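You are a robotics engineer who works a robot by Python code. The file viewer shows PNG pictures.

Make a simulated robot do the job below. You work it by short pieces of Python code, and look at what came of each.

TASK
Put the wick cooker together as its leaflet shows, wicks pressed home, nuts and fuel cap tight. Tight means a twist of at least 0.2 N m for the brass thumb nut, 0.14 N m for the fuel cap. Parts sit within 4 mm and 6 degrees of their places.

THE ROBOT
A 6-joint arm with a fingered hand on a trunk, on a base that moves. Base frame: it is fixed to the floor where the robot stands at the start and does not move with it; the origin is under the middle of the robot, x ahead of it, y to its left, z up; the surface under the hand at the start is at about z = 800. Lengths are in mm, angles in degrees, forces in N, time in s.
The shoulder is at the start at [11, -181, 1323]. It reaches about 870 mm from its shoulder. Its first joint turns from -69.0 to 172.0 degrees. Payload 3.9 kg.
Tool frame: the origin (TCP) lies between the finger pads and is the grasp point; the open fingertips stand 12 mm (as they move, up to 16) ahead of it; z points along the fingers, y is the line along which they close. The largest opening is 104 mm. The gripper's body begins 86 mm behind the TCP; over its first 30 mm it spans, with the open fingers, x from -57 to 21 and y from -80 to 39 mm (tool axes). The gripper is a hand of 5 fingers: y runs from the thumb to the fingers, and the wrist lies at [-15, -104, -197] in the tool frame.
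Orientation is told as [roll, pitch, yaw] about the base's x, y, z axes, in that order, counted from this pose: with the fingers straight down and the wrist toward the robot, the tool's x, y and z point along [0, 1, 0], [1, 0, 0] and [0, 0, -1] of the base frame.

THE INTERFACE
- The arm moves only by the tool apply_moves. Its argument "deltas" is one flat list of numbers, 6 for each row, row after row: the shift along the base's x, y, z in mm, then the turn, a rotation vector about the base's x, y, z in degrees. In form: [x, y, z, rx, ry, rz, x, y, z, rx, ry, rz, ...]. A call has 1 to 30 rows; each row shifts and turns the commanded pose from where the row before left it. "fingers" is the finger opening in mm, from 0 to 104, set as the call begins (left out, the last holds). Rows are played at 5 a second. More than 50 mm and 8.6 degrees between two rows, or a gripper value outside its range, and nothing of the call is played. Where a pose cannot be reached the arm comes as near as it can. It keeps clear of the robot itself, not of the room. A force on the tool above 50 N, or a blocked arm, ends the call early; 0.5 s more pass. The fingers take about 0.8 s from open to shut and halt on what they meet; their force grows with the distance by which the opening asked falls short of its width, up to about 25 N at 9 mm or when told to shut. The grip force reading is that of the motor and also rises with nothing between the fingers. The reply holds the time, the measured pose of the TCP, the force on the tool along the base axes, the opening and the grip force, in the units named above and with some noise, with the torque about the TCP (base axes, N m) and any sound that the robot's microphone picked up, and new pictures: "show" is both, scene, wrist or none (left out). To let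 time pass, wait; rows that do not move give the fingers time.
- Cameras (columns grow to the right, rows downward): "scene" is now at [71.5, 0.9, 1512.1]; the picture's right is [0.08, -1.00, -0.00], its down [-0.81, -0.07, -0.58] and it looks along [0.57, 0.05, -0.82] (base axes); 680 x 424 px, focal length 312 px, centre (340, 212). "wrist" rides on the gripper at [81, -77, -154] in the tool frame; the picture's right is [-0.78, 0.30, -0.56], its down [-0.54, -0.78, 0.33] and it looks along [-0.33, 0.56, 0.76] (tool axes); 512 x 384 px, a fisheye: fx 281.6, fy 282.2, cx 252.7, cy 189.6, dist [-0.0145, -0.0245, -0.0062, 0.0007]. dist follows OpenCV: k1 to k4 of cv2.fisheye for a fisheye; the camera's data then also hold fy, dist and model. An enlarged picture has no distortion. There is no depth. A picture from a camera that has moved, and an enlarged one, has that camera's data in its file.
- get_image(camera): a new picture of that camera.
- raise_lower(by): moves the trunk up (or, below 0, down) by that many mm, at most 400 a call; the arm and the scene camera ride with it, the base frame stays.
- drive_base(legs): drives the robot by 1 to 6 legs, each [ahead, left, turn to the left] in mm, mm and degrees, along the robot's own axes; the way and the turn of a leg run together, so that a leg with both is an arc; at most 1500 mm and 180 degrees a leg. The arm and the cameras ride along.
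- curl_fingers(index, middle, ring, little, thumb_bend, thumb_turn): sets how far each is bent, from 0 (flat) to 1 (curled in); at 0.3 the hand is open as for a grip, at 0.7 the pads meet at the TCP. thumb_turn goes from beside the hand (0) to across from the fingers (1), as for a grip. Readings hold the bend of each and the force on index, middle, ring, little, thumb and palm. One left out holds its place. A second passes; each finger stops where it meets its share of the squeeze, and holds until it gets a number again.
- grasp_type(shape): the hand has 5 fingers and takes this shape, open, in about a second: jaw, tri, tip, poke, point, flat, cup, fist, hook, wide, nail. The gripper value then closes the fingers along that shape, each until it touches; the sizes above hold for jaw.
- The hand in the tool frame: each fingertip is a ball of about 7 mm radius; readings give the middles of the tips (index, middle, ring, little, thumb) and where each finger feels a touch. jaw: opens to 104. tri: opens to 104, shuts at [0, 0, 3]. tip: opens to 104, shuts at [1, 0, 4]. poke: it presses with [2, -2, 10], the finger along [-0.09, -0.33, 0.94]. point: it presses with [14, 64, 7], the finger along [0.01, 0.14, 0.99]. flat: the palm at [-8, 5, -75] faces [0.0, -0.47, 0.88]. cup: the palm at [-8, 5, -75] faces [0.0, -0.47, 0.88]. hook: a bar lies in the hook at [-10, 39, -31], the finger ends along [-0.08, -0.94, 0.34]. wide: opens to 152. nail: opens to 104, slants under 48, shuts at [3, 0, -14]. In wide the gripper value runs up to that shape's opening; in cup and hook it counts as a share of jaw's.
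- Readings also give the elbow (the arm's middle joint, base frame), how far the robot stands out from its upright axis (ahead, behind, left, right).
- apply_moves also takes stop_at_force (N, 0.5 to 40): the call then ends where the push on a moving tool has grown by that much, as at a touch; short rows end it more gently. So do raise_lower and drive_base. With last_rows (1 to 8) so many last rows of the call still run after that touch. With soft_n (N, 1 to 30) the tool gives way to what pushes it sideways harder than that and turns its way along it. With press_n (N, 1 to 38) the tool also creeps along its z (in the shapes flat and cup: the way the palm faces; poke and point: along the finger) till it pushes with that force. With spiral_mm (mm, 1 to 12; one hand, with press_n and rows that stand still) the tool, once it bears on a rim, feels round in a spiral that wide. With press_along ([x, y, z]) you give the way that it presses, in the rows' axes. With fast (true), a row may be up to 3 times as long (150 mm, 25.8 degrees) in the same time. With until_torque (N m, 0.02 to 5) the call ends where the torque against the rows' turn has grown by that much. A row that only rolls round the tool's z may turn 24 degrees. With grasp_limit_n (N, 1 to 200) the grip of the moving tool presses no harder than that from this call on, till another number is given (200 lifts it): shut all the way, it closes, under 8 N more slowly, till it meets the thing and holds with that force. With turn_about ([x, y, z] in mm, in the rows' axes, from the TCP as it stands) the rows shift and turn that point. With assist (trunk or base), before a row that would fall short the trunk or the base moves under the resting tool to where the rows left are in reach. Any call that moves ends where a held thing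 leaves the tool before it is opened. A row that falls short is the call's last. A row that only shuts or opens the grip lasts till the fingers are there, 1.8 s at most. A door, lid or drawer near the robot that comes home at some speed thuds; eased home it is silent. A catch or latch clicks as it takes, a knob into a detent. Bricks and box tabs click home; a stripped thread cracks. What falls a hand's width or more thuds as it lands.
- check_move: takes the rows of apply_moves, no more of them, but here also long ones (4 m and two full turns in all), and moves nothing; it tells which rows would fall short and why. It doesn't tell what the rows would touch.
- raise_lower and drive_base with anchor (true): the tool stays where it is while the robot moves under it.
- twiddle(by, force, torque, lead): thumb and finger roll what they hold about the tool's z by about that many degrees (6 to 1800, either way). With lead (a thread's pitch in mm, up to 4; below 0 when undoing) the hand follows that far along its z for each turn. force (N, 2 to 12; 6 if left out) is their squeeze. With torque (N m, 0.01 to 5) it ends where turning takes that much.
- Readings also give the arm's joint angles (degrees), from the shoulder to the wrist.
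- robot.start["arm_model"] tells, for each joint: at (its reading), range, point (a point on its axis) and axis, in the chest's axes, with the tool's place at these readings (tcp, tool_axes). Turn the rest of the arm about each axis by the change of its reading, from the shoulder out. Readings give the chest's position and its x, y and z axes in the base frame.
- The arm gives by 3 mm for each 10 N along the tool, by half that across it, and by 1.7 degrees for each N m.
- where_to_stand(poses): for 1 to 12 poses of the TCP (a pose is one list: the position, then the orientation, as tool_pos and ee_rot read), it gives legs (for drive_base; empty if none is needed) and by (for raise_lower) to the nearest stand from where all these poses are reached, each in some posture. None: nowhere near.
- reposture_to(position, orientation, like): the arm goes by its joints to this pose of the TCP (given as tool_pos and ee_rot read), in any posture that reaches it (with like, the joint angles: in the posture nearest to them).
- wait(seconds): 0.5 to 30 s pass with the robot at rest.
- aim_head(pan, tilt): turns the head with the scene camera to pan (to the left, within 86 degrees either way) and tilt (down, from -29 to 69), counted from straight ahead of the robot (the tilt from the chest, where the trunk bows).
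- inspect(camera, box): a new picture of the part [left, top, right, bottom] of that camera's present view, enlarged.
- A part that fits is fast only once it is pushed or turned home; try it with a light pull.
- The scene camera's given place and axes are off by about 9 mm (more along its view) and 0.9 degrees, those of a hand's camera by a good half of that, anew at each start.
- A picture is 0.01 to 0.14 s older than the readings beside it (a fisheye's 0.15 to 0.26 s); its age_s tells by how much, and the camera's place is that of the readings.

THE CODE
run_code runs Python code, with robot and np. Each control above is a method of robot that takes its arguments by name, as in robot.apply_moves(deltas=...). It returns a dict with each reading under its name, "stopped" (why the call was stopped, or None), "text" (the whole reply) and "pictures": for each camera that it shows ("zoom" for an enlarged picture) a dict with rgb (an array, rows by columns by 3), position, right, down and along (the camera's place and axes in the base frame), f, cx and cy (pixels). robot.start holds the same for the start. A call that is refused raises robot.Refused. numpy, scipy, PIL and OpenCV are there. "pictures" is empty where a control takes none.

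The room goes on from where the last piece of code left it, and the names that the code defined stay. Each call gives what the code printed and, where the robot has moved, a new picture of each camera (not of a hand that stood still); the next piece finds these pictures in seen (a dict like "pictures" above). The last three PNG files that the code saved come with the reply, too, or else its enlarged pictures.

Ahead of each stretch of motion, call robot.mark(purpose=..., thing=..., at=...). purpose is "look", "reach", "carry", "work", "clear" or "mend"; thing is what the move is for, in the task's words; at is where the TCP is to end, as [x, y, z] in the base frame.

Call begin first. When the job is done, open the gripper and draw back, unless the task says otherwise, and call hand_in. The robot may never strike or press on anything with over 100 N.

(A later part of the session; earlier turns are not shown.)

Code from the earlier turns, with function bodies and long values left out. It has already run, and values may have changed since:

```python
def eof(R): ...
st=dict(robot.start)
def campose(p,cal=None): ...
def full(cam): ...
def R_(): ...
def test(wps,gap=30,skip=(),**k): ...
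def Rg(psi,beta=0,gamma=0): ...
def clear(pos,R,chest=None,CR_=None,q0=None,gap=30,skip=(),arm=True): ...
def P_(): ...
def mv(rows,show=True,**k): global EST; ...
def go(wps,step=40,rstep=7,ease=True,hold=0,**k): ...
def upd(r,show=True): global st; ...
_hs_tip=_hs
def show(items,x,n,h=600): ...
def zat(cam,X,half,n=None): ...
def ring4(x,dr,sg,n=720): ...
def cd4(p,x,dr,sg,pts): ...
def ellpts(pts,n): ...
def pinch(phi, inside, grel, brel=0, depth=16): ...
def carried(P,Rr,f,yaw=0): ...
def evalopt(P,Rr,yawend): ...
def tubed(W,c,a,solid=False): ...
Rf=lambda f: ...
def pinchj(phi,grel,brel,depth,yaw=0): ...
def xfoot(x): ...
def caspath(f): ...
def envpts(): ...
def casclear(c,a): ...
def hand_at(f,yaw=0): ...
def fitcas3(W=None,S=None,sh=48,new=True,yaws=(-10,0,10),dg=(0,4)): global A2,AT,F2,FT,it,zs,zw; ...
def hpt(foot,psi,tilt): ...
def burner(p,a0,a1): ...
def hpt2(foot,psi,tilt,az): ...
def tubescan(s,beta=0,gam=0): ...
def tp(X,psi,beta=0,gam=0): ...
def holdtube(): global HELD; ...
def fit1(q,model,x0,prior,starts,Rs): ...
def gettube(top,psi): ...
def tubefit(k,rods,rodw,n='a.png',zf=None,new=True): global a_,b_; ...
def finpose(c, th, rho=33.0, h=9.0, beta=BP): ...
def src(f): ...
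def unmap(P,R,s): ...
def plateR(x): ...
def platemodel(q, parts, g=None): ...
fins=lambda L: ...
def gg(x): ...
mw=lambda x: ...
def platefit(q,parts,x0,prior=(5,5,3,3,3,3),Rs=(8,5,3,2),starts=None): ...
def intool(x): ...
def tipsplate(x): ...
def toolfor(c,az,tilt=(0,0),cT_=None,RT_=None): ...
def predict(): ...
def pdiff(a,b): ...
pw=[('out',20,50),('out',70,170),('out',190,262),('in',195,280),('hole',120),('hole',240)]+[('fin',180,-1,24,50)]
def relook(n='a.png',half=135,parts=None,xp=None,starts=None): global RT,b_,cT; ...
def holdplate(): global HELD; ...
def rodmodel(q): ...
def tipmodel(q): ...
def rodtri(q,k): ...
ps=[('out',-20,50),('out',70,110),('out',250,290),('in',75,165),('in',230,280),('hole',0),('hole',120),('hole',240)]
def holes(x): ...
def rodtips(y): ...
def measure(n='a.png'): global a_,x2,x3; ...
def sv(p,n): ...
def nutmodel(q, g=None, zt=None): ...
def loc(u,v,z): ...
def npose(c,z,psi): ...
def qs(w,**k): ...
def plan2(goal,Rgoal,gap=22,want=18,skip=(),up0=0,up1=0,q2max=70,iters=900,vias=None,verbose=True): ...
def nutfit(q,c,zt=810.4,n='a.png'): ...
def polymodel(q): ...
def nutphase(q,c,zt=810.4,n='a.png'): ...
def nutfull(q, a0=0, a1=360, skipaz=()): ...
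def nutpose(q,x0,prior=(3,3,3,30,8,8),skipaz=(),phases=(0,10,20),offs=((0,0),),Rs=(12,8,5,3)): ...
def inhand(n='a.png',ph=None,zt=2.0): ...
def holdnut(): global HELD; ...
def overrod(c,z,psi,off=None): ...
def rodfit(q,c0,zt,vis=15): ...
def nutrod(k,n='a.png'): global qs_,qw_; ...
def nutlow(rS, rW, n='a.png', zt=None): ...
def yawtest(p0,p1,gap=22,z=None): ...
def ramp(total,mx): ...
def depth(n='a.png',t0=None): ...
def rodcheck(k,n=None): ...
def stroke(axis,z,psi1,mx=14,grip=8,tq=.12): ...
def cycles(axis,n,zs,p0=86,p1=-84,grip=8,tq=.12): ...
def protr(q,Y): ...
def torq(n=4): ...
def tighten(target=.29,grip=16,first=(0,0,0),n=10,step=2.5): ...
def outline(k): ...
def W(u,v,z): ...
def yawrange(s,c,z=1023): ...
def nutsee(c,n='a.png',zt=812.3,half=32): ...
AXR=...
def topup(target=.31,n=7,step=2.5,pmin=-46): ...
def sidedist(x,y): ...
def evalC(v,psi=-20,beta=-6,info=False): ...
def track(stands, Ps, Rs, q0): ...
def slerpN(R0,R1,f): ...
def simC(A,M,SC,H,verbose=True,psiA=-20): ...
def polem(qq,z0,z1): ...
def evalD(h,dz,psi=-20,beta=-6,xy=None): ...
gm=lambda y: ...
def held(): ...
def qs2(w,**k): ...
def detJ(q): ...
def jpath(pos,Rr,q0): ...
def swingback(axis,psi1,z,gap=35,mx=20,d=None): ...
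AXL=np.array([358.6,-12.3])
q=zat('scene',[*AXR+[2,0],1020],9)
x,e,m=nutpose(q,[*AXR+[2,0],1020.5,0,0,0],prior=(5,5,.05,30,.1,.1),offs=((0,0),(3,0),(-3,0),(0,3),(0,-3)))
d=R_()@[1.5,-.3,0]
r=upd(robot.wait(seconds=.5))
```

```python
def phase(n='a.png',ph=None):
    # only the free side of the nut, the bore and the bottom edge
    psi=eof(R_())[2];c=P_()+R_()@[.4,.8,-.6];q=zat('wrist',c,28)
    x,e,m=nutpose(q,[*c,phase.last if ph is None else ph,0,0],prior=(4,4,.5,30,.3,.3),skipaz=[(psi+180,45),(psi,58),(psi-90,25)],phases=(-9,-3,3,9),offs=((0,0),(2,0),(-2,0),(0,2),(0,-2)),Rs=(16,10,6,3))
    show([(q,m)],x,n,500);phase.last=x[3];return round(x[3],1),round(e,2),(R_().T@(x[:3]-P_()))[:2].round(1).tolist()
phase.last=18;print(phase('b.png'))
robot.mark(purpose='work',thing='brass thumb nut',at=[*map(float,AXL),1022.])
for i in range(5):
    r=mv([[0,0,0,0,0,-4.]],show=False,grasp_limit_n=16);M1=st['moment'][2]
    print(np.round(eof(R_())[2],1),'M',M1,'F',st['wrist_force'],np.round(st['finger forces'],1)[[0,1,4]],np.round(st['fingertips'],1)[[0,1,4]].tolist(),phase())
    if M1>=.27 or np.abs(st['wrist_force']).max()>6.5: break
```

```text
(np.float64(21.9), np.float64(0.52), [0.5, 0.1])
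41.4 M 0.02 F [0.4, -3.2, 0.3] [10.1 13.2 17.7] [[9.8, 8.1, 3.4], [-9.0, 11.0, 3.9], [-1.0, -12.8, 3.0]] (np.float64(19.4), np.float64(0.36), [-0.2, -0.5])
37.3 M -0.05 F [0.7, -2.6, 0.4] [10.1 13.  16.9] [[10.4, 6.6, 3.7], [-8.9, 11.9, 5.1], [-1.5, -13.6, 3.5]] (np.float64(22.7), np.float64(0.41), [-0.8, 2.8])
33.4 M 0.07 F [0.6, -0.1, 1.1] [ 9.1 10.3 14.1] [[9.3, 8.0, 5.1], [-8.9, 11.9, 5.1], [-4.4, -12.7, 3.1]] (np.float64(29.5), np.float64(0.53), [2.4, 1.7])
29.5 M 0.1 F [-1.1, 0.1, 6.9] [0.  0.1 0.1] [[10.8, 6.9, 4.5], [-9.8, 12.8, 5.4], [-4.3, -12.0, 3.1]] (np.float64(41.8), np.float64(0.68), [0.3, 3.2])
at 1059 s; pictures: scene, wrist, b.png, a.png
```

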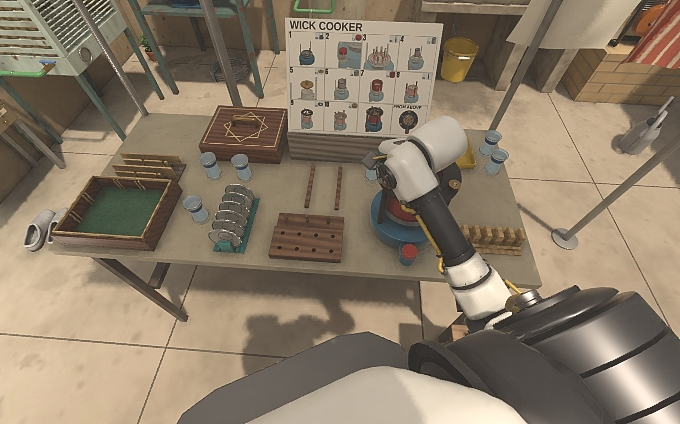

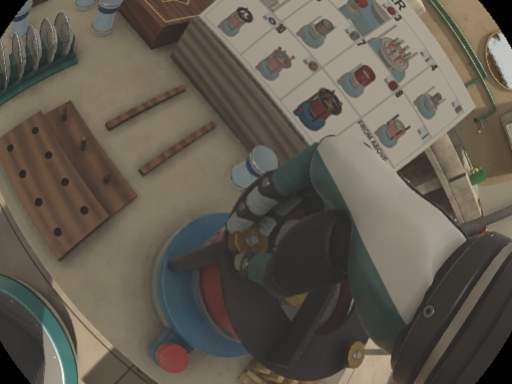

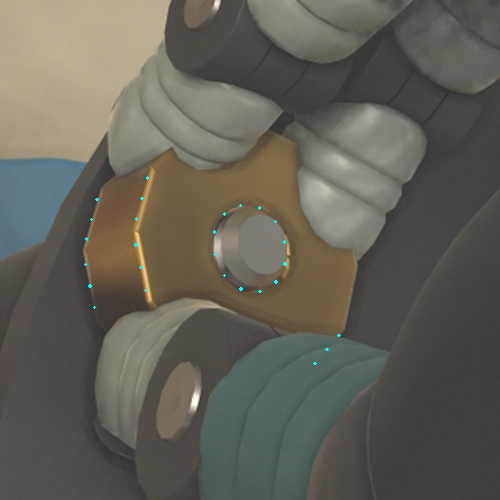

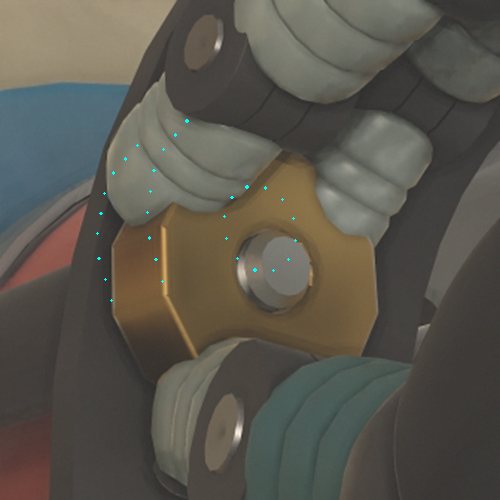

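```python
for i in range(2):
    r=upd(robot.wait(seconds=.5));print(np.round(st['fingertips'],1)[[0,1,4]].tolist(),st['gripper_force'],r.get('touch'),phase(ph=22))
```

```text
t 1060.0 pos [356.2, -10.8, 1024.6] rot [0.4, -0.3, 29.4] F [-0.29, 0.29, 4.89] M [0.21, -0.16, 0.03] gap 1.8 ff [0.0, 0.0, 0.0, 0.0, 0.0, 0.0]  
[[10.0, 6.5, 4.8], [-7.9, 13.6, 5.2], [-4.3, -12.7, 3.6]] 13.4 None (np.float64(21.1), np.float64(0.52), [-2.5, 1.6])
t 1060.5 pos [356.1, -10.5, 1024.2] rot [0.4, -0.3, 29.4] F [-0.38, 0.23, 4.71] M [0.27, -0.16, 0.07] gap 2.2 ff [10.1, 10.0, 0.0, 0.0, 16.1, 0.1]  
[[9.5, 7.4, 4.2], [-10.0, 12.3, 5.5], [-4.3, -12.7, 3.6]] 12.3 [[8.7, 6.7, 4.4], [-8.4, 11.1, 4.7], None, None, [-4.3, -10.5, 2.6]] (np.float64(21.7), np.float64(0.33), [-1.4, 1.1])
at 1060 s; pictures: scene, wrist, a.png
```

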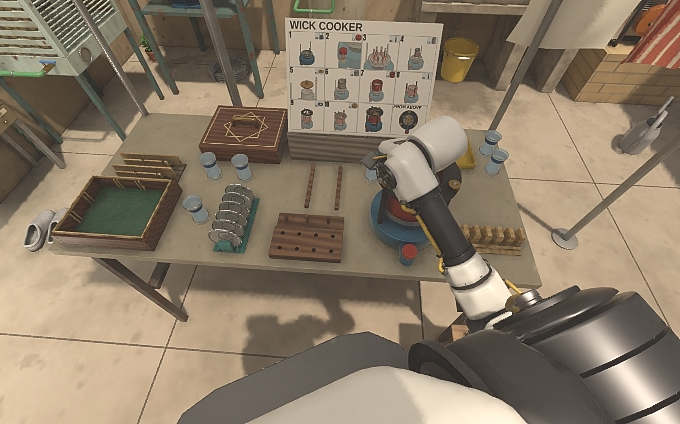

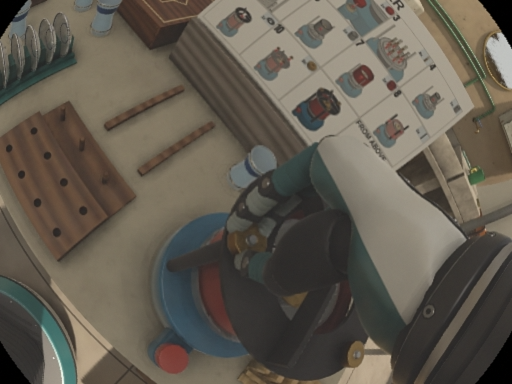

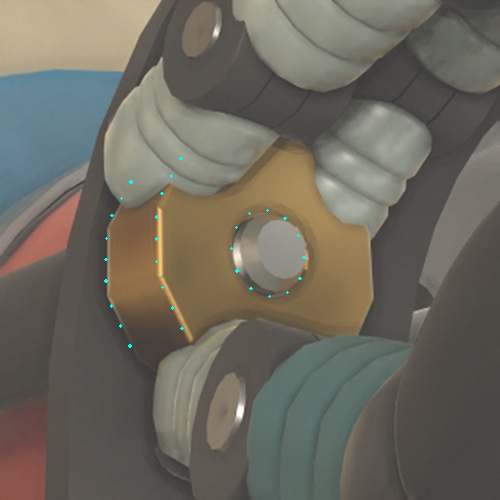

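```python
robot.mark(purpose='mend',thing='brass thumb nut',at=[358.,-11.5,1022.])
_hs=_hs_tip;print(clear(np.r_[AXL,1046],Rg(52),gap=104)[0])
_,qq,_e=clear(np.r_[AXL,1046],Rg(52),gap=104)
r=mv([[0]*6,[.8,-.4,7,0,0,6],[.8,-.4,9,0,0,8],[.4,-.2,6,0,0,8]],fingers=35,grasp_limit_n=8)
upd(robot.grasp_type(shape='tip'));EST=np.array(st['tool_pos'])
q=zat('wrist',[*AXL,1020],26);x,e,m=nutpose(q,[*AXL,1023,20,0,0],prior=(5,5,1,30,2,2),offs=((0,0),(2.5,0),(-2.5,0),(0,2.5),(0,-2.5)),Rs=(16,10,6,3));print(x.round(1),e);show([(q,m)],x,'a.png',600)
```

```text
[(23, 'plate', 'hand31'), (24, 'fin1', 'hand31'), (47, 'casing', 'hand31')]
t 1062.4 pos [357.9, -11.4, 1043.3] rot [0.5, 0.2, 51.3] F [0.2, 0.2, 0.1] M [0.0, 0.01, 0.02] gap 35.5 ff [0.1, 0.0, 0.1, 0.0, 0.1, 0.1]  
t 1063.3 pos [358.0, -11.5, 1043.2] rot [0.5, 0.2, 51.2] F [0.6, -0.1, -1.1] M [0.01, 0.0, -0.03] gap 94.2 ff [0.1, 0.0, 0.0, 0.0, 0.0, 0.0]  
[ 359.2  -12.9 1023.6   21.3    0.2    0.2] 0.21717470003196868
at 1064 s; pictures: scene, wrist, a.png
```

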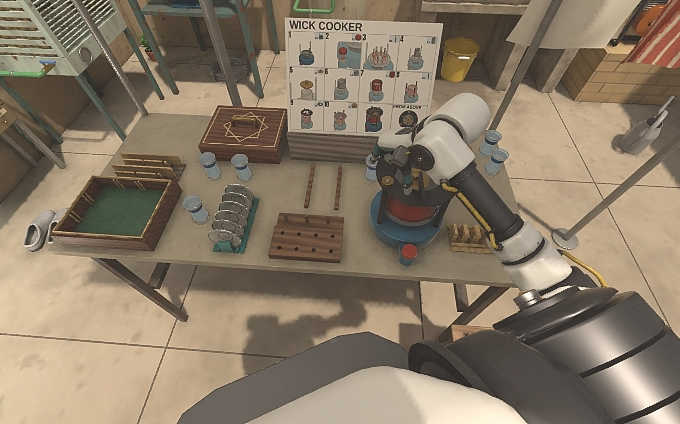

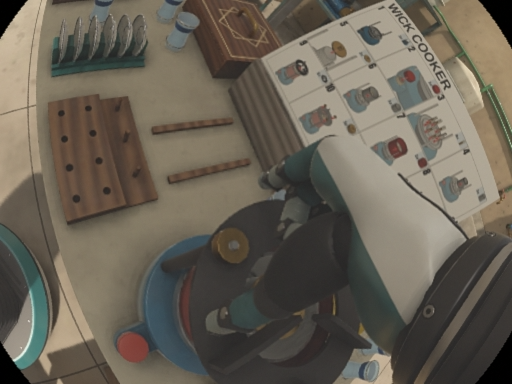

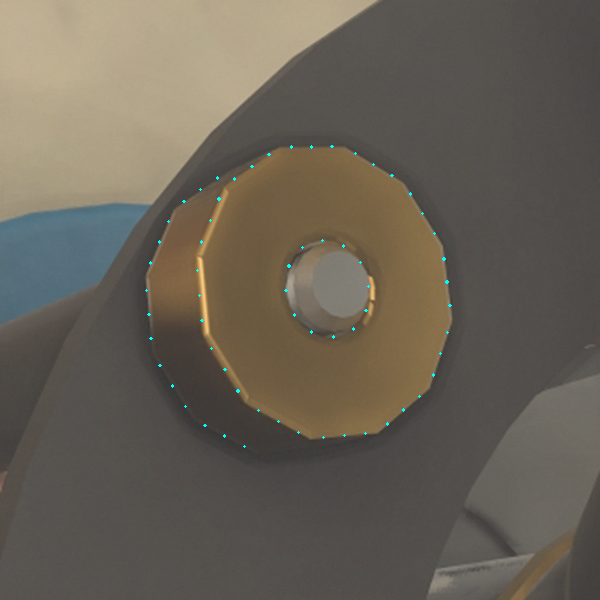

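```python
go([(np.r_[358.6,-12.0,1022.5],Rg(51.3))],step=7,hold=2,fingers=36)
print(np.round(st['fingertips'],1).tolist())
def rel(n='a.png',ph=21):
    # nut centre in the tool frame with the camera's fixed place on the hand
    q=full('wrist');o,Rc=campose(q);psi=eof(R_())[2];outs=[]
    for i in range(3):
        c=P_()+R_()@[.4,.8,-.6];z=zat('wrist',c,30)
        x,e,m=nutpose(z,[*c,ph,0,0],prior=(4,4,.5,30,.3,.3),skipaz=[(psi+180,25),(psi,25)],phases=(0,),offs=((0,0),(2,0),(-2,0),(0,2),(0,-2)),Rs=(16,10,6,3));outs.append(np.r_[R_().T@(x[:3]-P_()),x[3]])
    show([(z,m)],x,n,600);print(np.round(outs,1).tolist());return np.mean(outs,0)
t=rel()
```

```text
t 1068.0 pos [359.4, -11.7, 1022.5] rot [-0.1, -0.1, 51.1] F [-0.01, -0.2, -0.02] M [0.02, 0.0, -0.03] gap 36.8 ff [0.0, 0.0, 0.0, 0.1, 0.1, 0.0]  
[[-0.4, 24.5, 3.2], [-8.6, -4.4, -47.4], [-24.8, -7.1, -54.7], [-36.1, -7.3, -62.1], [0.0, -26.4, 2.9]]
[[1.8, -0.5, -1.2, 21.2], [1.8, -0.5, -1.2, 21.2], [1.8, -0.5, -1.2, 21.3]]
at 1068 s; pictures: scene, wrist, a.png
```

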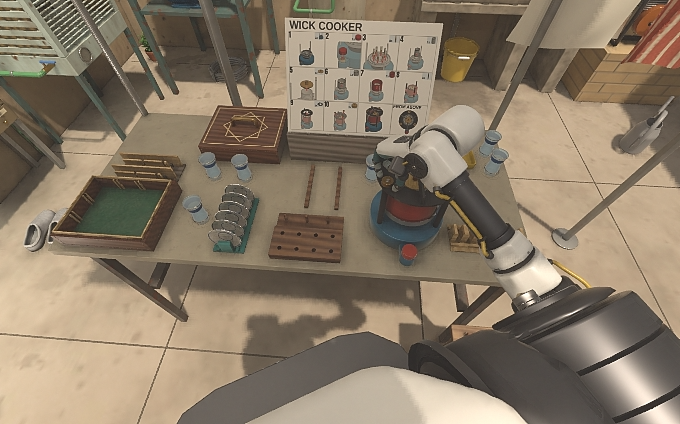

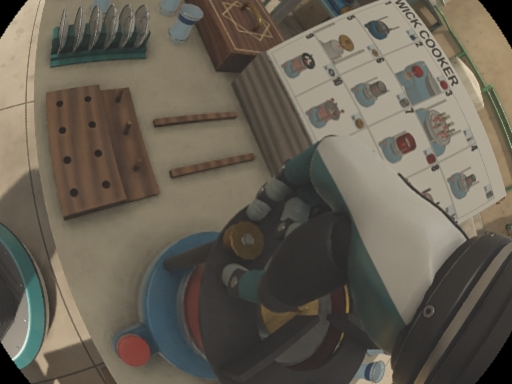

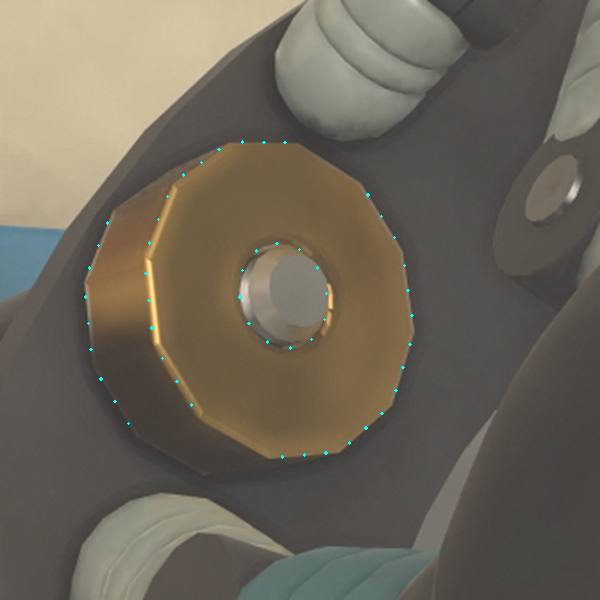

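```python
d=R_()@[1.7,-.7,0]
r=mv([[d[0],d[1],-.2,0,0,0],[0]*6],show=False)
r=mv([[0]*6]*5,fingers=0,grasp_limit_n=8);print(np.round(st['fingertips'],1)[[0,4]].tolist(),r.get('touch'));t=rel()
```

```text
t 1070.5 pos [359.3, -10.9, 1023.0] rot [0.0, 0.0, 51.2] F [0.34, -0.5, 0.21] M [0.01, 0.01, -0.03] gap 23.4 ff [6.6, 0.0, 0.0, 0.0, 6.4, 0.0]  
[[0.8, 16.8, 3.9], [0.3, -18.9, 2.6]] [[1.6, 11.6, 4.5], None, None, None, [-0.9, -12.8, 2.9]]
[[0.1, -0.5, -0.6, 21.2], [0.1, -0.5, -0.7, 21.1], [0.1, -0.5, -0.7, 21.2]]
at 1071 s; pictures: scene, wrist, a.png
```

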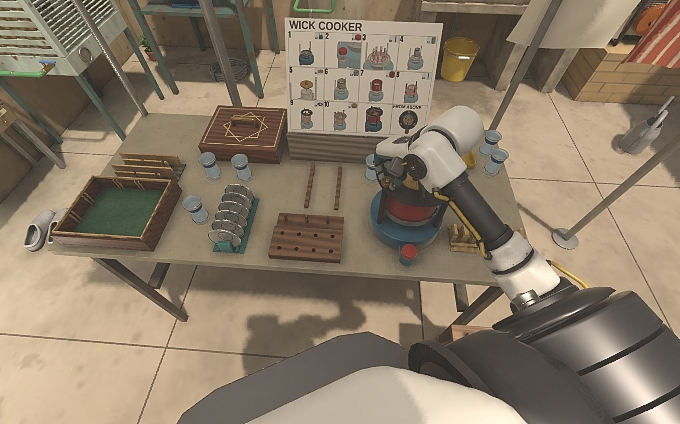

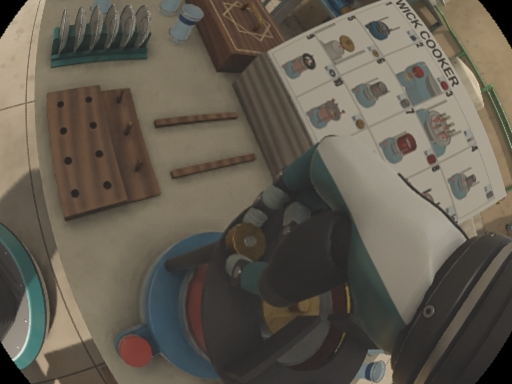

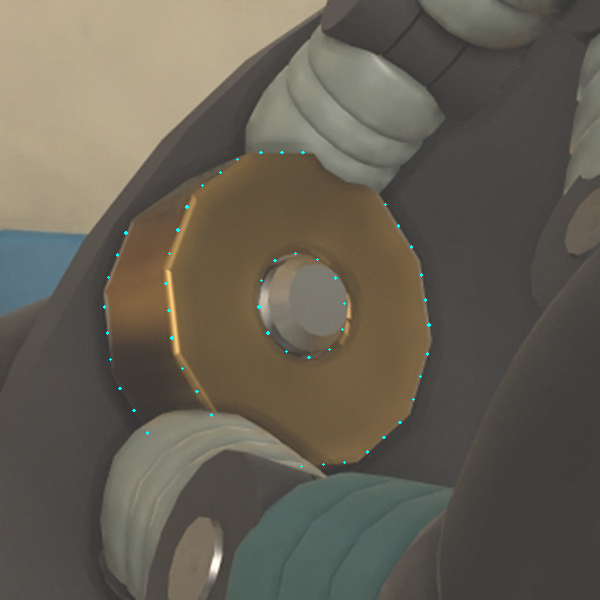

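```python
robot.mark(purpose='work',thing='brass thumb nut',at=[*map(float,AXL),1022.])
r=mv([[0]*6]*3,fingers=0,grasp_limit_n=20);print(np.round(st['fingertips'],1)[[0,4]].tolist(),st['gripper_force'])
def phase(n='a.png',ph=None):
    psi=eof(R_())[2];c=P_()+R_()@[.4,.3,-.6];q=zat('wrist',c,28)
    x,e,m=nutpose(q,[*c,phase.last if ph is None else ph,0,0],prior=(4,4,.5,30,.3,.3),skipaz=[(psi+180,35),(psi,30)],phases=(-6,0,6),offs=((0,0),(2,0),(-2,0),(0,2),(0,-2)),Rs=(16,10,6,3))
    show([(q,m)],x,n,500);phase.last=x[3];return round(float(x[3]),1),round(float(e),2),(R_().T@(x[:3]-P_()))[:2].round(1).tolist()
phase.last=21.2
def tipturn(n,target=.3,step=3.5):
    last=0
    for i in range(n):
        r=mv([[0,0,0,0,0,-step]],show=False);M1=st['moment'][2];T_=np.array(st['fingertips'])[[0,4]]
        print(np.round(eof(R_())[2],1),'M',M1,'F',st['wrist_force'],np.round(st['finger forces'],1)[[0,4]],T_.round(1).tolist(),phase())
        if (M1+last)/2>=target or M1>target+.06 or np.abs(st['wrist_force']).max()>6.5 or np.linalg.norm(T_[0]-T_[1])<31 or abs(T_[0,0]-T_[1,0])>9: break
        last=M1
if np.linalg.norm(np.diff(np.array(st['fingertips'])[[0,4]],axis=0))>32: tipturn(6)
```

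```text
t 1071.7 pos [359.4, -11.7, 1022.9] rot [-0.1, 0.0, 51.5] F [0.88, -1.09, -0.13] M [0.04, -0.02, 0.0] gap 20.4 ff [17.0, 0.0, 0.0, 0.0, 17.8, 0.1]  
[[3.7, 16.5, 3.7], [-0.7, -18.2, 1.7]] 20.4
48.0 M 0.1 F [1.2, -0.4, 0.0] [17.5 17.2] [[0.6, 15.7, 4.0], [-1.4, -17.7, 2.9]] (27.2, 0.2, [-0.5, 0.5])
44.9 M 0.14 F [1.0, -1.9, -0.2] [18.1 18.9] [[0.6, 15.7, 4.0], [-1.9, -17.3, 2.0]] (25.3, 0.16, [-0.6, 0.5])
41.0 M 0.17 F [1.8, -2.2, -0.3] [18.3 18.2] [[0.6, 15.7, 4.0], [-1.0, -18.0, 3.1]] (23.5, 0.22, [-1.5, -0.1])
37.7 M 0.25 F [1.1, -3.4, -0.7] [17.7 18.4] [[0.6, 15.7, 4.0], [-1.0, -18.0, 3.1]] (19.4, 0.26, [-1.2, -0.2])
34.0 M 0.19 F [1.0, -1.9, 0.2] [18.6 18.4] [[0.6, 15.7, 4.0], [0.1, -18.3, 1.9]] (16.8, 0.22, [-0.7, -0.1])
30.9 M 0.2 F [0.7, -0.9, 0.2] [19.6 18.7] [[0.6, 15.7, 4.0], [0.1, -18.3, 1.9]] (14.1, 0.22, [-1.5, -0.5])
at 1075 s; pictures: scene, wrist, a.png
```

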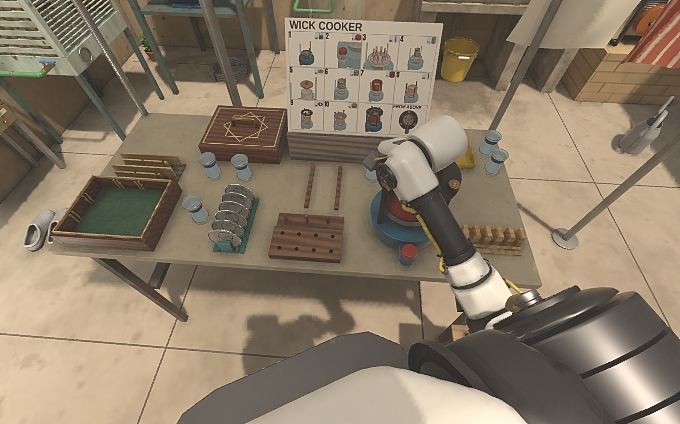

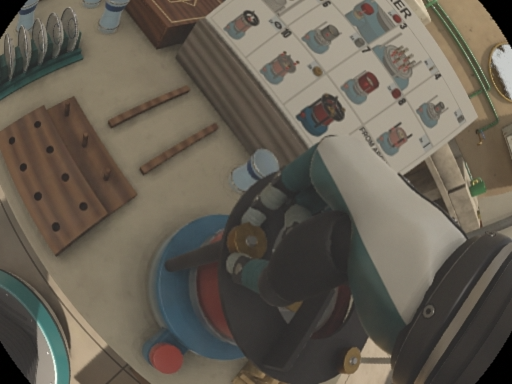

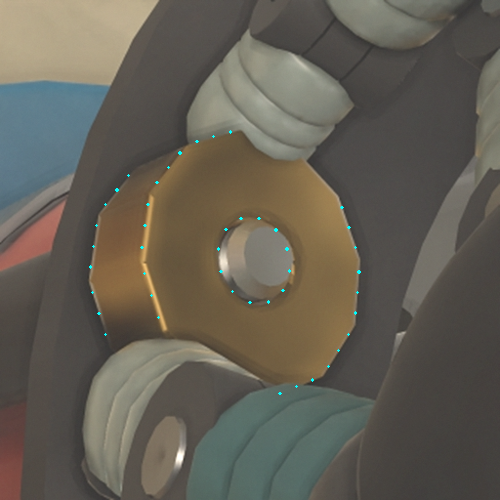

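```python
import inspect as _ins
robot.mark(purpose='work',thing='brass thumb nut',at=[358.5,-11.5,1023])
tipturn(6)
```

```text
27.6 M 0.26 F [1.4, -1.9, -0.1] [19.7 19.3] [[0.6, 15.7, 4.0], [0.5, -17.4, 2.2]] (11.3, 0.26, [-1.9, -0.8])
24.1 M 0.26 F [1.7, -2.0, 0.0] [19.8 19.2] [[0.6, 15.7, 4.0], [0.5, -17.4, 2.2]] (8.0, 0.2, [-0.4, -0.5])
20.5 M 0.27 F [-0.6, 1.3, -1.0] [20.1 19.5] [[2.3, 15.9, 4.3], [0.5, -17.4, 2.2]] (7.0, 0.23, [-1.5, 0.2])
17.0 M 0.29 F [-0.8, 0.1, -1.8] [20.5 20. ] [[2.3, 15.9, 4.3], [0.6, -18.3, 3.0]] (4.7, 0.22, [-0.3, 0.5])
13.0 M 0.03 F [7.1, 5.4, -2.5] [10.7  0. ] [[1.9, 5.3, 1.2], [13.5, 3.4, -5.6]] (5.0, 1.03, [4.5, -0.7])
at 1079 s; pictures: scene, wrist, a.png
```

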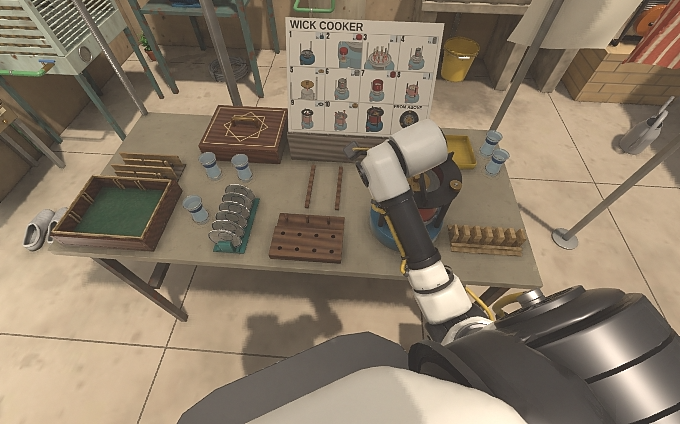

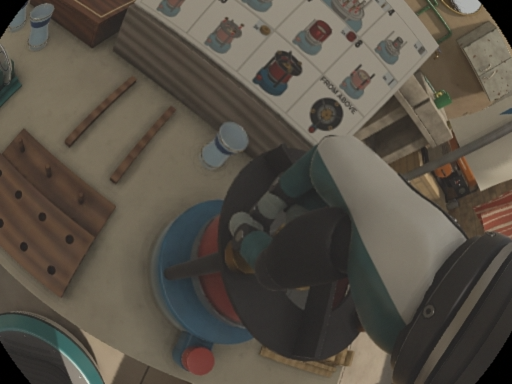

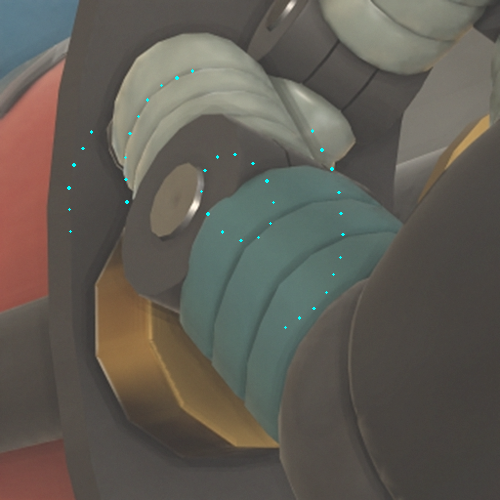

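```python
print(st['text'])
print(R_().round(3), P_())
T_=np.array(st['fingertips'])[[0,4]]
print([ (P_()+R_()@t).round(1) for t in T_], AXL)
```

```text
clock: 1078.8
tool_pos: [360.0, -7.6, 1023.3]
ee_rot: [0.2, -0.5, 13.0]
wrist_force: [7.1, 5.4, -2.5]
moment: [-0.01, 0.0, 0.03]
finger_gap: 15.9
gripper_force: 20.1
shape: tip
bend: [0.71, 1.0, 1.0, 1.0, 0.8, 0.96]
finger forces: [10.7, 0.0, 0.1, 0.0, 0.0, 0.0]
fingertips: [[1.9, 5.3, 1.2], [-9.3, -3.4, -58.3], [-24.7, -3.9, -66.2], [-37.0, -6.4, -70.7], [13.5, 3.4, -5.6]]
touch: [[1.7, 4.7, 2.0], -, -, -, -]
joint angles: [8.0, 14.8, 0.0, 121.8, -0.8, -95.5, 25.7]
elbow: [42.7, -176.2, 1040.1]
joints allow a turn about the tool's z of: [70.0, -110.0]
trunk travel left (down, up): [-454.0, 3.0]
robot x, y, heading: [-185.9, -13.0, 36.6]
stands out: [483.0, 312.0, 294.0, 388.0]
chest position: [-205.4, -28.2, 1350.9]
chest axes: [[0.804, 0.5946, -0.003], [-0.5946, 0.8041, 0.0019], [0.0035, 0.0002, 1.0]]
head pan, tilt: [-22.1, 53.9]
stops so far: 2
[[-0.2  1.   0. ]
 [ 1.   0.2  0. ]
 [ 0.   0.  -1. ]] [ 358.8  -10.  1023. ]
[array([ 363.6,   -7. , 1021.9]), array([ 359.1,    3.9, 1028.7])] [358.6 -12.3]
at 1079 s; pictures: none, as the robot has not moved
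```

```python
robot.mark(purpose='clear',thing='brass thumb nut',at=[358.6,-12,1070])
r=upd(robot.curl_fingers(index=0.55),False)
print(st['wrist_force'],st['moment'],st['finger forces'],st['fingertips'],st['tool_pos'])
T_=np.array(st['fingertips'])[[0,4]]
print([ (P_()+R_()@t).round(1) for t in T_])
```

```text
[5.3, 10.6, 3.9] [0.04, 0.01, -0.07] [0.0, 0.2, 0.0, 0.0, 11.3, 0.0] [[5.8, 25.5, 3.9], [-9.9, -2.4, -53.4], [-24.9, -6.4, -61.4], [-37.5, -7.8, -66.9], [9.5, 4.1, -1.4]] [359.5, -7.2, 1025.9]
[array([ 382.4,    1.4, 1019.4]), array([ 360.7,    0.1, 1024.5])]
at 1081 s; pictures: scene, wrist
```

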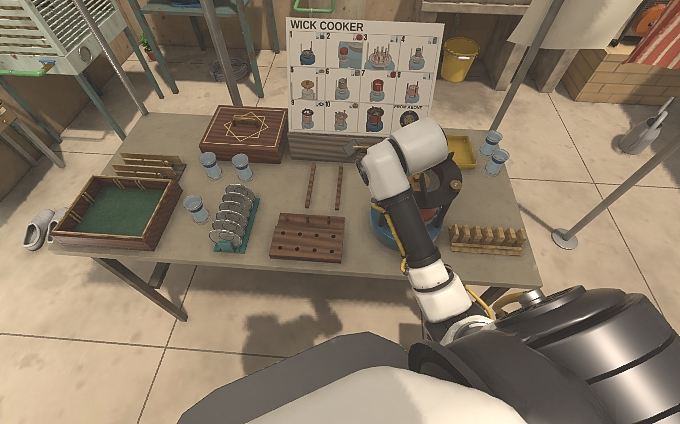

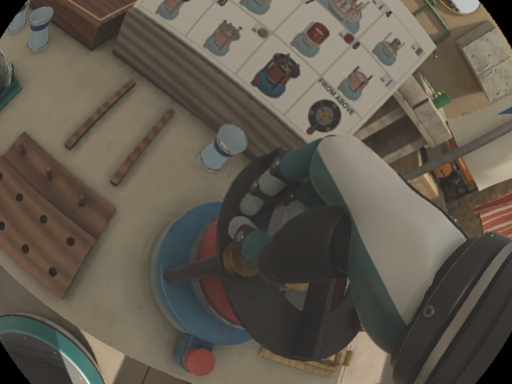

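```python
r=mv([[3,7,5,0,0,0],[1,3,12,0,0,0],[-2,-4,18,0,0,0],[-2,-4,12,0,0,0]])
print(st['wrist_force'],st['moment'],st['finger forces'],st['tool_pos'])
q=zat('wrist',[AXL[0],AXL[1],1023.],32)
x,e,m=nutpose(q,[AXL[0],AXL[1],1023.5,4.7,0,0],prior=(4,4,1,30,.3,.3),phases=(-10,0,10),offs=((0,0),(3,0),(-3,0),(0,3),(0,-3)),Rs=(18,12,8,5,3))
show([(q,m)],x,'a.png',700);print(x.round(1),e)
```

```text
t 1081.8 pos [357.9, -9.6, 1070.2] rot [-0.2, -0.1, 12.8] F [0.2, -0.6, 0.0] M [0.01, -0.02, 0.02] gap 21.9 ff [0.1, 0.0, 0.1, 0.1, 0.0, 0.0]  
[0.2, -0.6, 0.0] [0.01, -0.02, 0.02] [0.1, 0.0, 0.1, 0.1, 0.0, 0.0] [357.9, -9.6, 1070.2]
[ 352.4  -15.  1023.2  -22.2    0.1    0.1] 0.3120972539260759
at 1082 s; pictures: scene, wrist, a.png
```

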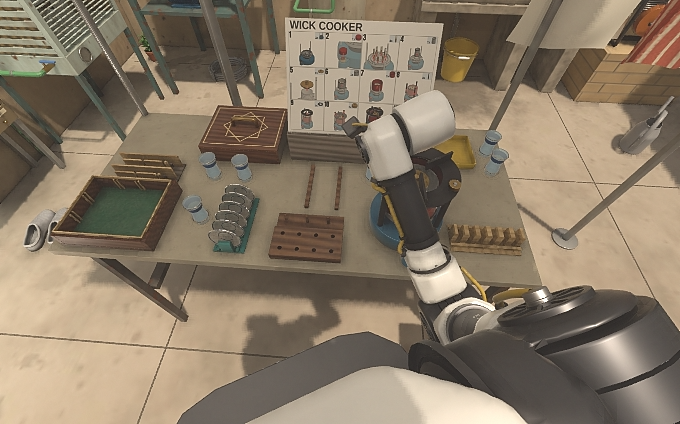

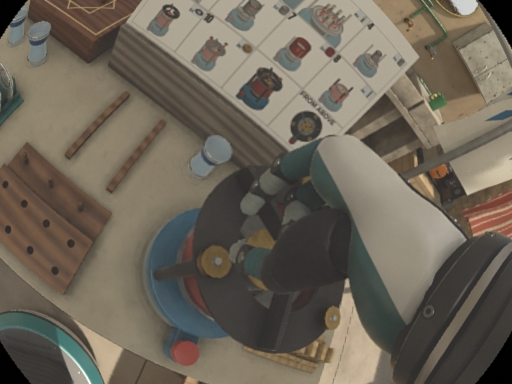

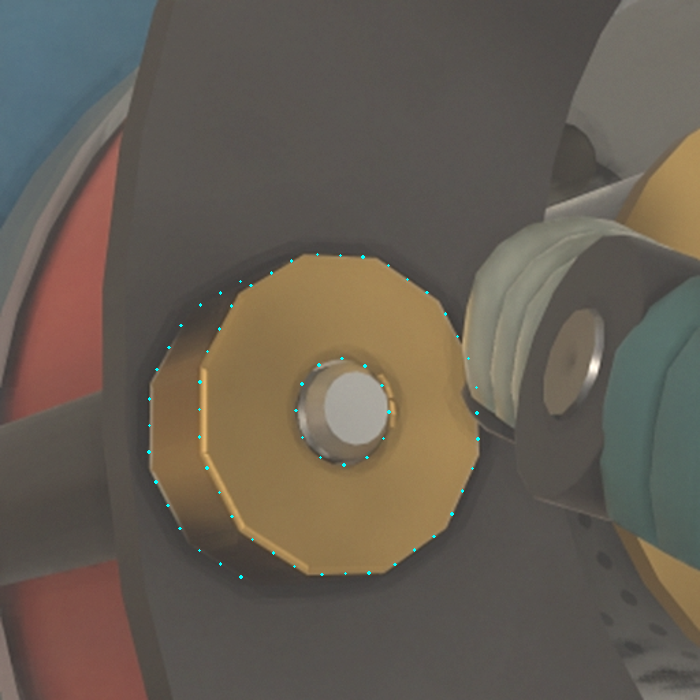

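```python
for i in range(3):
    q=zat('wrist',[353,-15,1023.],32)
    x,e,m=nutpose(q,[352.4,-15,1023.2,7.8,0,0],prior=(4,4,1,30,.3,.3),phases=(0,),offs=((0,0),),Rs=(12,8,5,3))
    print(x.round(1),round(e,2))
print(st['text'])
```

```text
[ 352.4  -15.  1023.1    7.8    0.1    0.2] 0.3
[ 352.4  -15.  1023.1    7.5    0.1    0.2] 0.25
[ 352.4  -15.  1023.2    7.5    0.1    0.2] 0.33
clock: 1081.8
tool_pos: [357.9, -9.6, 1070.2]
ee_rot: [-0.2, -0.1, 12.8]
wrist_force: [0.2, -0.6, 0.0]
moment: [0.01, -0.02, 0.02]
finger_gap: 21.9
gripper_force: 0.0
shape: fingers
bend: [0.55, 0.97, 0.99, 1.0, 0.68, 1.0]
finger forces: [0.1, 0.0, 0.1, 0.1, 0.0, 0.0]
fingertips: [[6.1, 26.8, 3.7], [-9.9, -2.4, -53.4], [-24.9, -6.4, -61.4], [-37.5, -7.8, -66.9], [0.1, -9.9, 3.2]]
joint angles: [14.1, 15.5, 0.0, 124.9, 0.3, -104.9, 24.6]
elbow: [70.7, -159.0, 1049.5]
joints allow a turn about the tool's z of: [50.0, -110.0]
trunk travel left (down, up): [-454.0, 3.0]
robot x, y, heading: [-186.1, -13.2, 36.6]
stands out: [491.0, 311.0, 294.0, 388.0]
chest position: [-207.2, -30.5, 1351.2]
chest axes: [[0.8043, 0.5942, -0.0007], [-0.5942, 0.8043, 0.0027], [0.0021, -0.0017, 1.0]]
head pan, tilt: [-22.1, 53.9]
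stops so far: 2
at 1082 s; pictures: 2086_zoom.png, 2088_zoom.png, 2090_zoom.png
```

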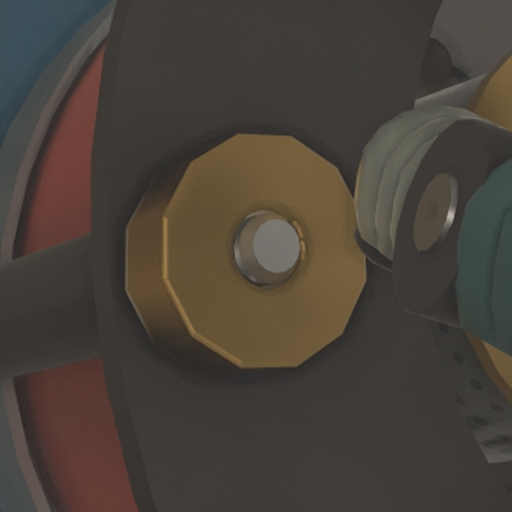

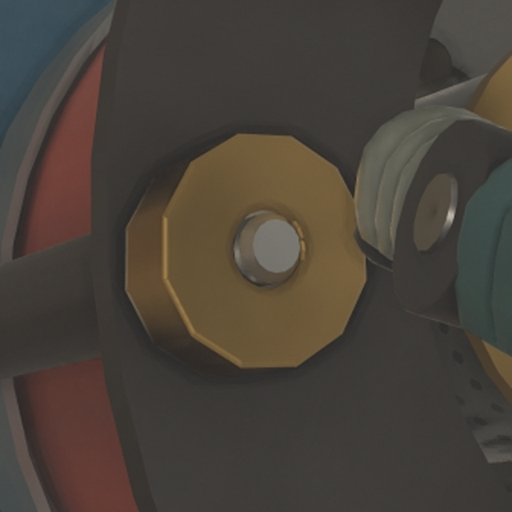

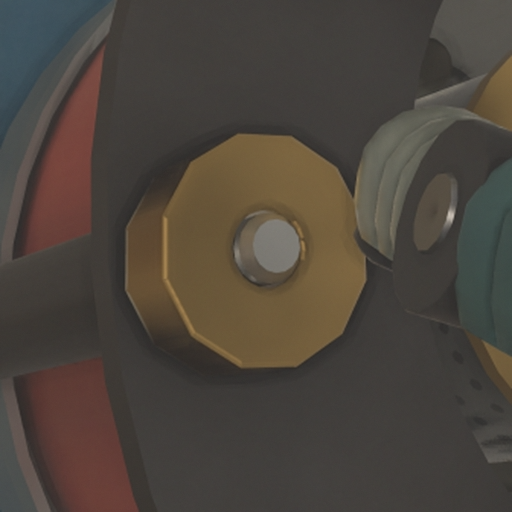

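```python
print(ps if not hasattr(ps,'__len__') or len(str(ps))<800 else type(ps)); print(str(pw)[:600])
q=zat('wrist',[AXR[0],AXR[1],1023.],36)
x,e,m=nutpose(q,[AXR[0],AXR[1],1023.2,0,0,0],prior=(6,6,.5,30,.3,.3),phases=(0,10,20),offs=((0,0),(4,0),(-4,0),(0,4),(0,-4)),Rs=(18,12,8,5,3))
show([(q,m)],x,'a.png',600);print('R',x.round(1),round(e,2),AXR)
for w in ([([340,30,1110],[0,0,22]),([300,170,1130],[0,0,40])],[([340,30,1110],[0,0,22]),([270,120,1140],[0,0,36])]):
    test(w,gap=104); qs2(w)
```

```text
[('out', -20, 50), ('out', 70, 110), ('out', 250, 290), ('in', 75, 165), ('in', 230, 280), ('hole', 0), ('hole', 120), ('hole', 240)]
[('out', 20, 50), ('out', 70, 170), ('out', 190, 262), ('in', 195, 280), ('hole', 120), ('hole', 240), ('fin', 180, -1, 24, 50)]
R [ 385.3 -161.4 1023.   -15.2    0.2    0. ] 0.21 [ 384.2 -158.4]
7 rows; would fall short: row 6, 7 (row 6: the arm would meet the robot's body; short by 28.0 mm and 3.0 degrees; no clear posture reaches the last pose from here; it does with the base 71.0 mm ahead and 71.0 to the left; it does with the tool turned by [1.0, 15.0, 0.0] degrees about the base axes; with ass ; clear [(48, 'fin0', 'hand0'), (62, 'plate', 'hand0'), (70, 'rodL', 'hand0'), (114, 'rodL', 'hand31')] q [  32.  -19.    0.  114.  -17. -108.  -10.]
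[ 353.    1. 1084.] [-0. -0. 15.] [16, 15, 0, 126, 2, -107, 22] 0.0 144 51
[ 343.   24. 1107.] [-0. -0. 21.] [21, 10, 0, 127, 0, -112, 16] 0.0 151 80
[ 331.   54. 1117.] [ 0.  0. 26.] [25, 3, 0, 125, -4, -113, 7] 0.0 172 103
[ 321.   87. 1124.] [ 0.  0. 31.] [28, -5, 0, 123, -8, -113, 1] 0.0 196 128
[ 312.  120. 1128.] [ 0. -0. 35.] [30, -11, 0, 120, -13, -112, -5] 0.0 221 154
[ 304.  153. 1130.] [ 0. -0. 39.] [32, -17, 0, 116, -16, -110, -9] 0.0 247 181
[ 300.  170. 1130.] [ 0.  0. 40.] [32, -19, 0, 114, -18, -108, -10] 0.0 260 194
would fall short: row 6, 7 (row 6: the arm would meet the robot's body; short by 28.0 mm and 3.0 degrees; no clear posture reaches the last pose from here; it does with the base 71.0 mm ahead and 71.0
6 rows; would fall short: row 4, 5, 6 (row 4: joint 5 at its end (1 is at the shoulder); short by 12.0 mm and 2.0 degrees; no clear posture reaches the last pose from here; it does with the base 71.0 mm ahead and 71.0 to the left; it does with the tool turned by [12.0, 9.0, 0.0] degrees about the base axes; ; clear [(48, 'fin0', 'hand0'), (62, 'plate', 'hand0'), (70, 'rodL', 'hand31'), (95, 'rodL', 'hand0')] q [  29.  -19.    0.  125.  -22. -115.  -12.]
[ 354.    2. 1084.] [-0. -0. 16.] [16, 15, 0, 125, 2, -107, 22] 0.0 144 51
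[ 342.   26. 1107.] [-0. -0. 21.] [21, 10, 0, 126, 0, -112, 15] 0.0 152 81
[ 325.   53. 1122.] [ 0.  0. 26.] [25, 2, 0, 126, -4, -115, 7] 0.0 176 109
[ 305.   80. 1133.] [ 0.  0. 31.] [28, -6, 0, 126, -11, -115, -1] 7.8 206 138
[ 282.  107. 1139.] [ 0. -0. 34.] [29, -15, 0, 126, -18, -115, -9] 5.8 245 167
[ 270.  120. 1140.] [ 0.  0. 36.] [29, -20, 0, 125, -22, -115, -12] 0.0 268 181
would fall short: row 4, 5, 6 (row 4: joint 5 at its end (1 is at the shoulder); short by 12.0 mm and 2.0 degrees; no clear posture reaches the last pose from here; it does with the base 71.0 mm ahead
at 1082 s; pictures: scene, wrist, a.png
```

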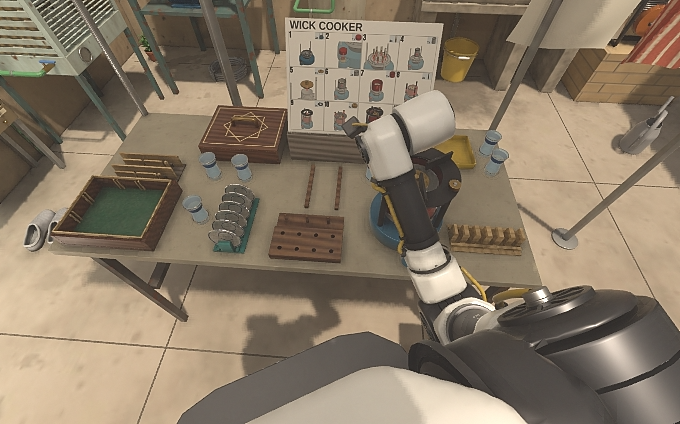

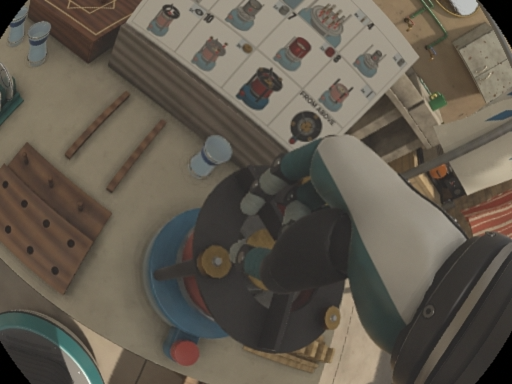

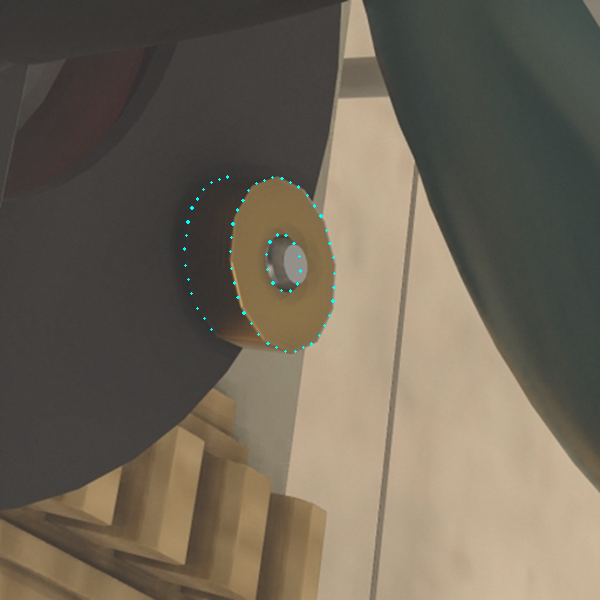

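```python
for g in (15,-15):
    print(g, Rg(36,0,g)[:,2].round(2))
cands=[[([350,30,1110],Rg(20,0,-4)),([345,170,1140],Rg(38,0,-15))],
       [([352,30,1110],Rg(20,0,-4)),([370,180,1150],Rg(40,0,-20))],
       [([335,-20,1110],Rg(16,0,-8)),([270,-60,1170],Rg(20,0,-35))]]
for w in cands:
    test(w,gap=104); qs2(w)
```

```text
15 [-0.2 -0.1 -1. ]
-15 [ 0.2  0.1 -1. ]
7 rows; would fall short: row 6, 7 (row 6: the arm would meet the robot's body; short by 10.0 mm and 1.0 degrees; the last pose is in reach with the trunk moved by -100.0 mm; with assist the robot looks for a place from which the rows are in reach) ; clear [(47, 'fin0', 'hand0'), (63, 'plate', 'hand0'), (68, 'rodL', 'hand31'), (108, 'plate', 'hand31')] q [ 28. -14.   0. 117. -11. -92.  -7.]
[ 356.    1. 1083.] [-0. -1. 15.] [16, 14, 0, 126, 0, -106, 23] 0.0 146 49
[ 351.   24. 1107.] [-0. -3. 19.] [20, 9, 0, 127, -2, -107, 16] 0.0 154 76
[ 348.   55. 1120.] [ 0. -6. 24.] [22, 3, 0, 126, -6, -106, 9] 0.0 172 98
[ 347.   87. 1130.] [ 0. -9. 28.] [25, -3, 0, 124, -8, -103, 3] 0.0 190 123
[ 346.  120. 1136.] [  0. -11.  32.] [26, -8, 0, 122, -10, -99, -2] 0.0 208 148
[ 345.  153. 1140.] [  0. -14.  36.] [27, -12, 0, 119, -11, -95, -5] 0.0 226 171
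[ 345.  170. 1140.] [  0. -15.  38.] [28, -14, 0, 117, -12, -93, -7] 0.0 234 182
would fall short: row 6, 7 (row 6: the arm would meet the robot's body; short by 10.0 mm and 1.0 degrees; the last pose is in reach with the trunk moved by -100.0 mm; with assist the robot looks for a
7 rows; every row is in reach ; clear [(48, 'fin0', 'hand0'), (63, 'plate', 'hand0'), (69, 'rodL', 'hand31'), (92, 'plate', 'hand31')] q [ 28. -10.   0. 115.  -6. -87.  -6.]
[ 356.    2. 1084.] [-0. -1. 15.] [16, 14, 0, 126, 0, -106, 22] 0.0 146 50
[ 352.   28. 1109.] [-0. -4. 20.] [20, 9, 0, 126, -3, -107, 15] 0.0 154 78
[ 353.   60. 1124.] [ 0. -7. 25.] [23, 3, 0, 125, -5, -105, 9] 0.0 171 103
[ 355.   93. 1137.] [  0. -11.  29.] [26, -2, 0, 123, -7, -101, 3] 0.0 186 129
[ 359.  128. 1145.] [  0. -14.  34.] [27, -6, 0, 121, -7, -96, -1] 0.0 200 155
[ 366.  163. 1149.] [  0. -18.  38.] [28, -9, 0, 117, -7, -90, -5] 0.0 210 178
[ 370.  180. 1150.] [  0. -20.  40.] [29, -10, 0, 115, -6, -87, -6] 0.0 214 189
every row is in reach
fingertips at the last pose, as now bent (base frame): [[386.0, 201.0, 1155.0], [359.0, 159.0, 1198.0], [365.0, 143.0, 1205.0], [370.0, 132.0, 1210.0], [363.0, 174.0, 1143.0]]
7 rows; would fall short: row 4, 5, 6, 7 (row 4: joint 3 at its end (1 is at the shoulder); short by 26.0 mm and 6.0 degrees; the last pose is in reach with the trunk moved by -300.0 mm; with assist the robot looks for a place from which the rows are in reach) ; clear [(49, 'fin0', 'hand0'), (66, 'plate', 'hand0'), (68, 'rodL', 'hand0'), (85, 'fin1', 'hand31')] q [-36.  52.   0. 144. -28. -73.  70.]
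[ 351.  -12. 1085.] [-0. -3. 14.] [13, 17, 0, 129, 2, -105, 26] 0.0 152 50
[ 334.  -20. 1111.] [ 0. -8. 16.] [9, 20, 0, 137, 3, -104, 27] 0.0 170 77
[ 319.  -29. 1130.] [  0. -14.  17.] [4, 23, 0, 144, 2, -100, 30] 0.6 193 96
[ 304.  -38. 1147.] [  0. -20.  19.] [-4, 30, 0, 144, 1, -94, 36] 47.8 206 107
[ 289.  -47. 1160.] [ -0. -26.  19.] [-25, 58, 0, 144, -6, -81, 67] 93.2 205 118
[ 276.  -55. 1168.] [ -0. -32.  20.] [-34, 58, 0, 144, -19, -77, 71] 107.8 205 126
[ 270.  -60. 1170.] [  0. -35.  20.] [-39, 59, 0, 144, -27, -75, 76] 106.2 210 128
would fall short: row 4, 5, 6, 7 (row 4: joint 3 at its end (1 is at the shoulder); short by 26.0 mm and 6.0 degrees; the last pose is in reach with the trunk moved by -300.0 mm; with assist the robot
at 1082 s; pictures: scene, wrist
```

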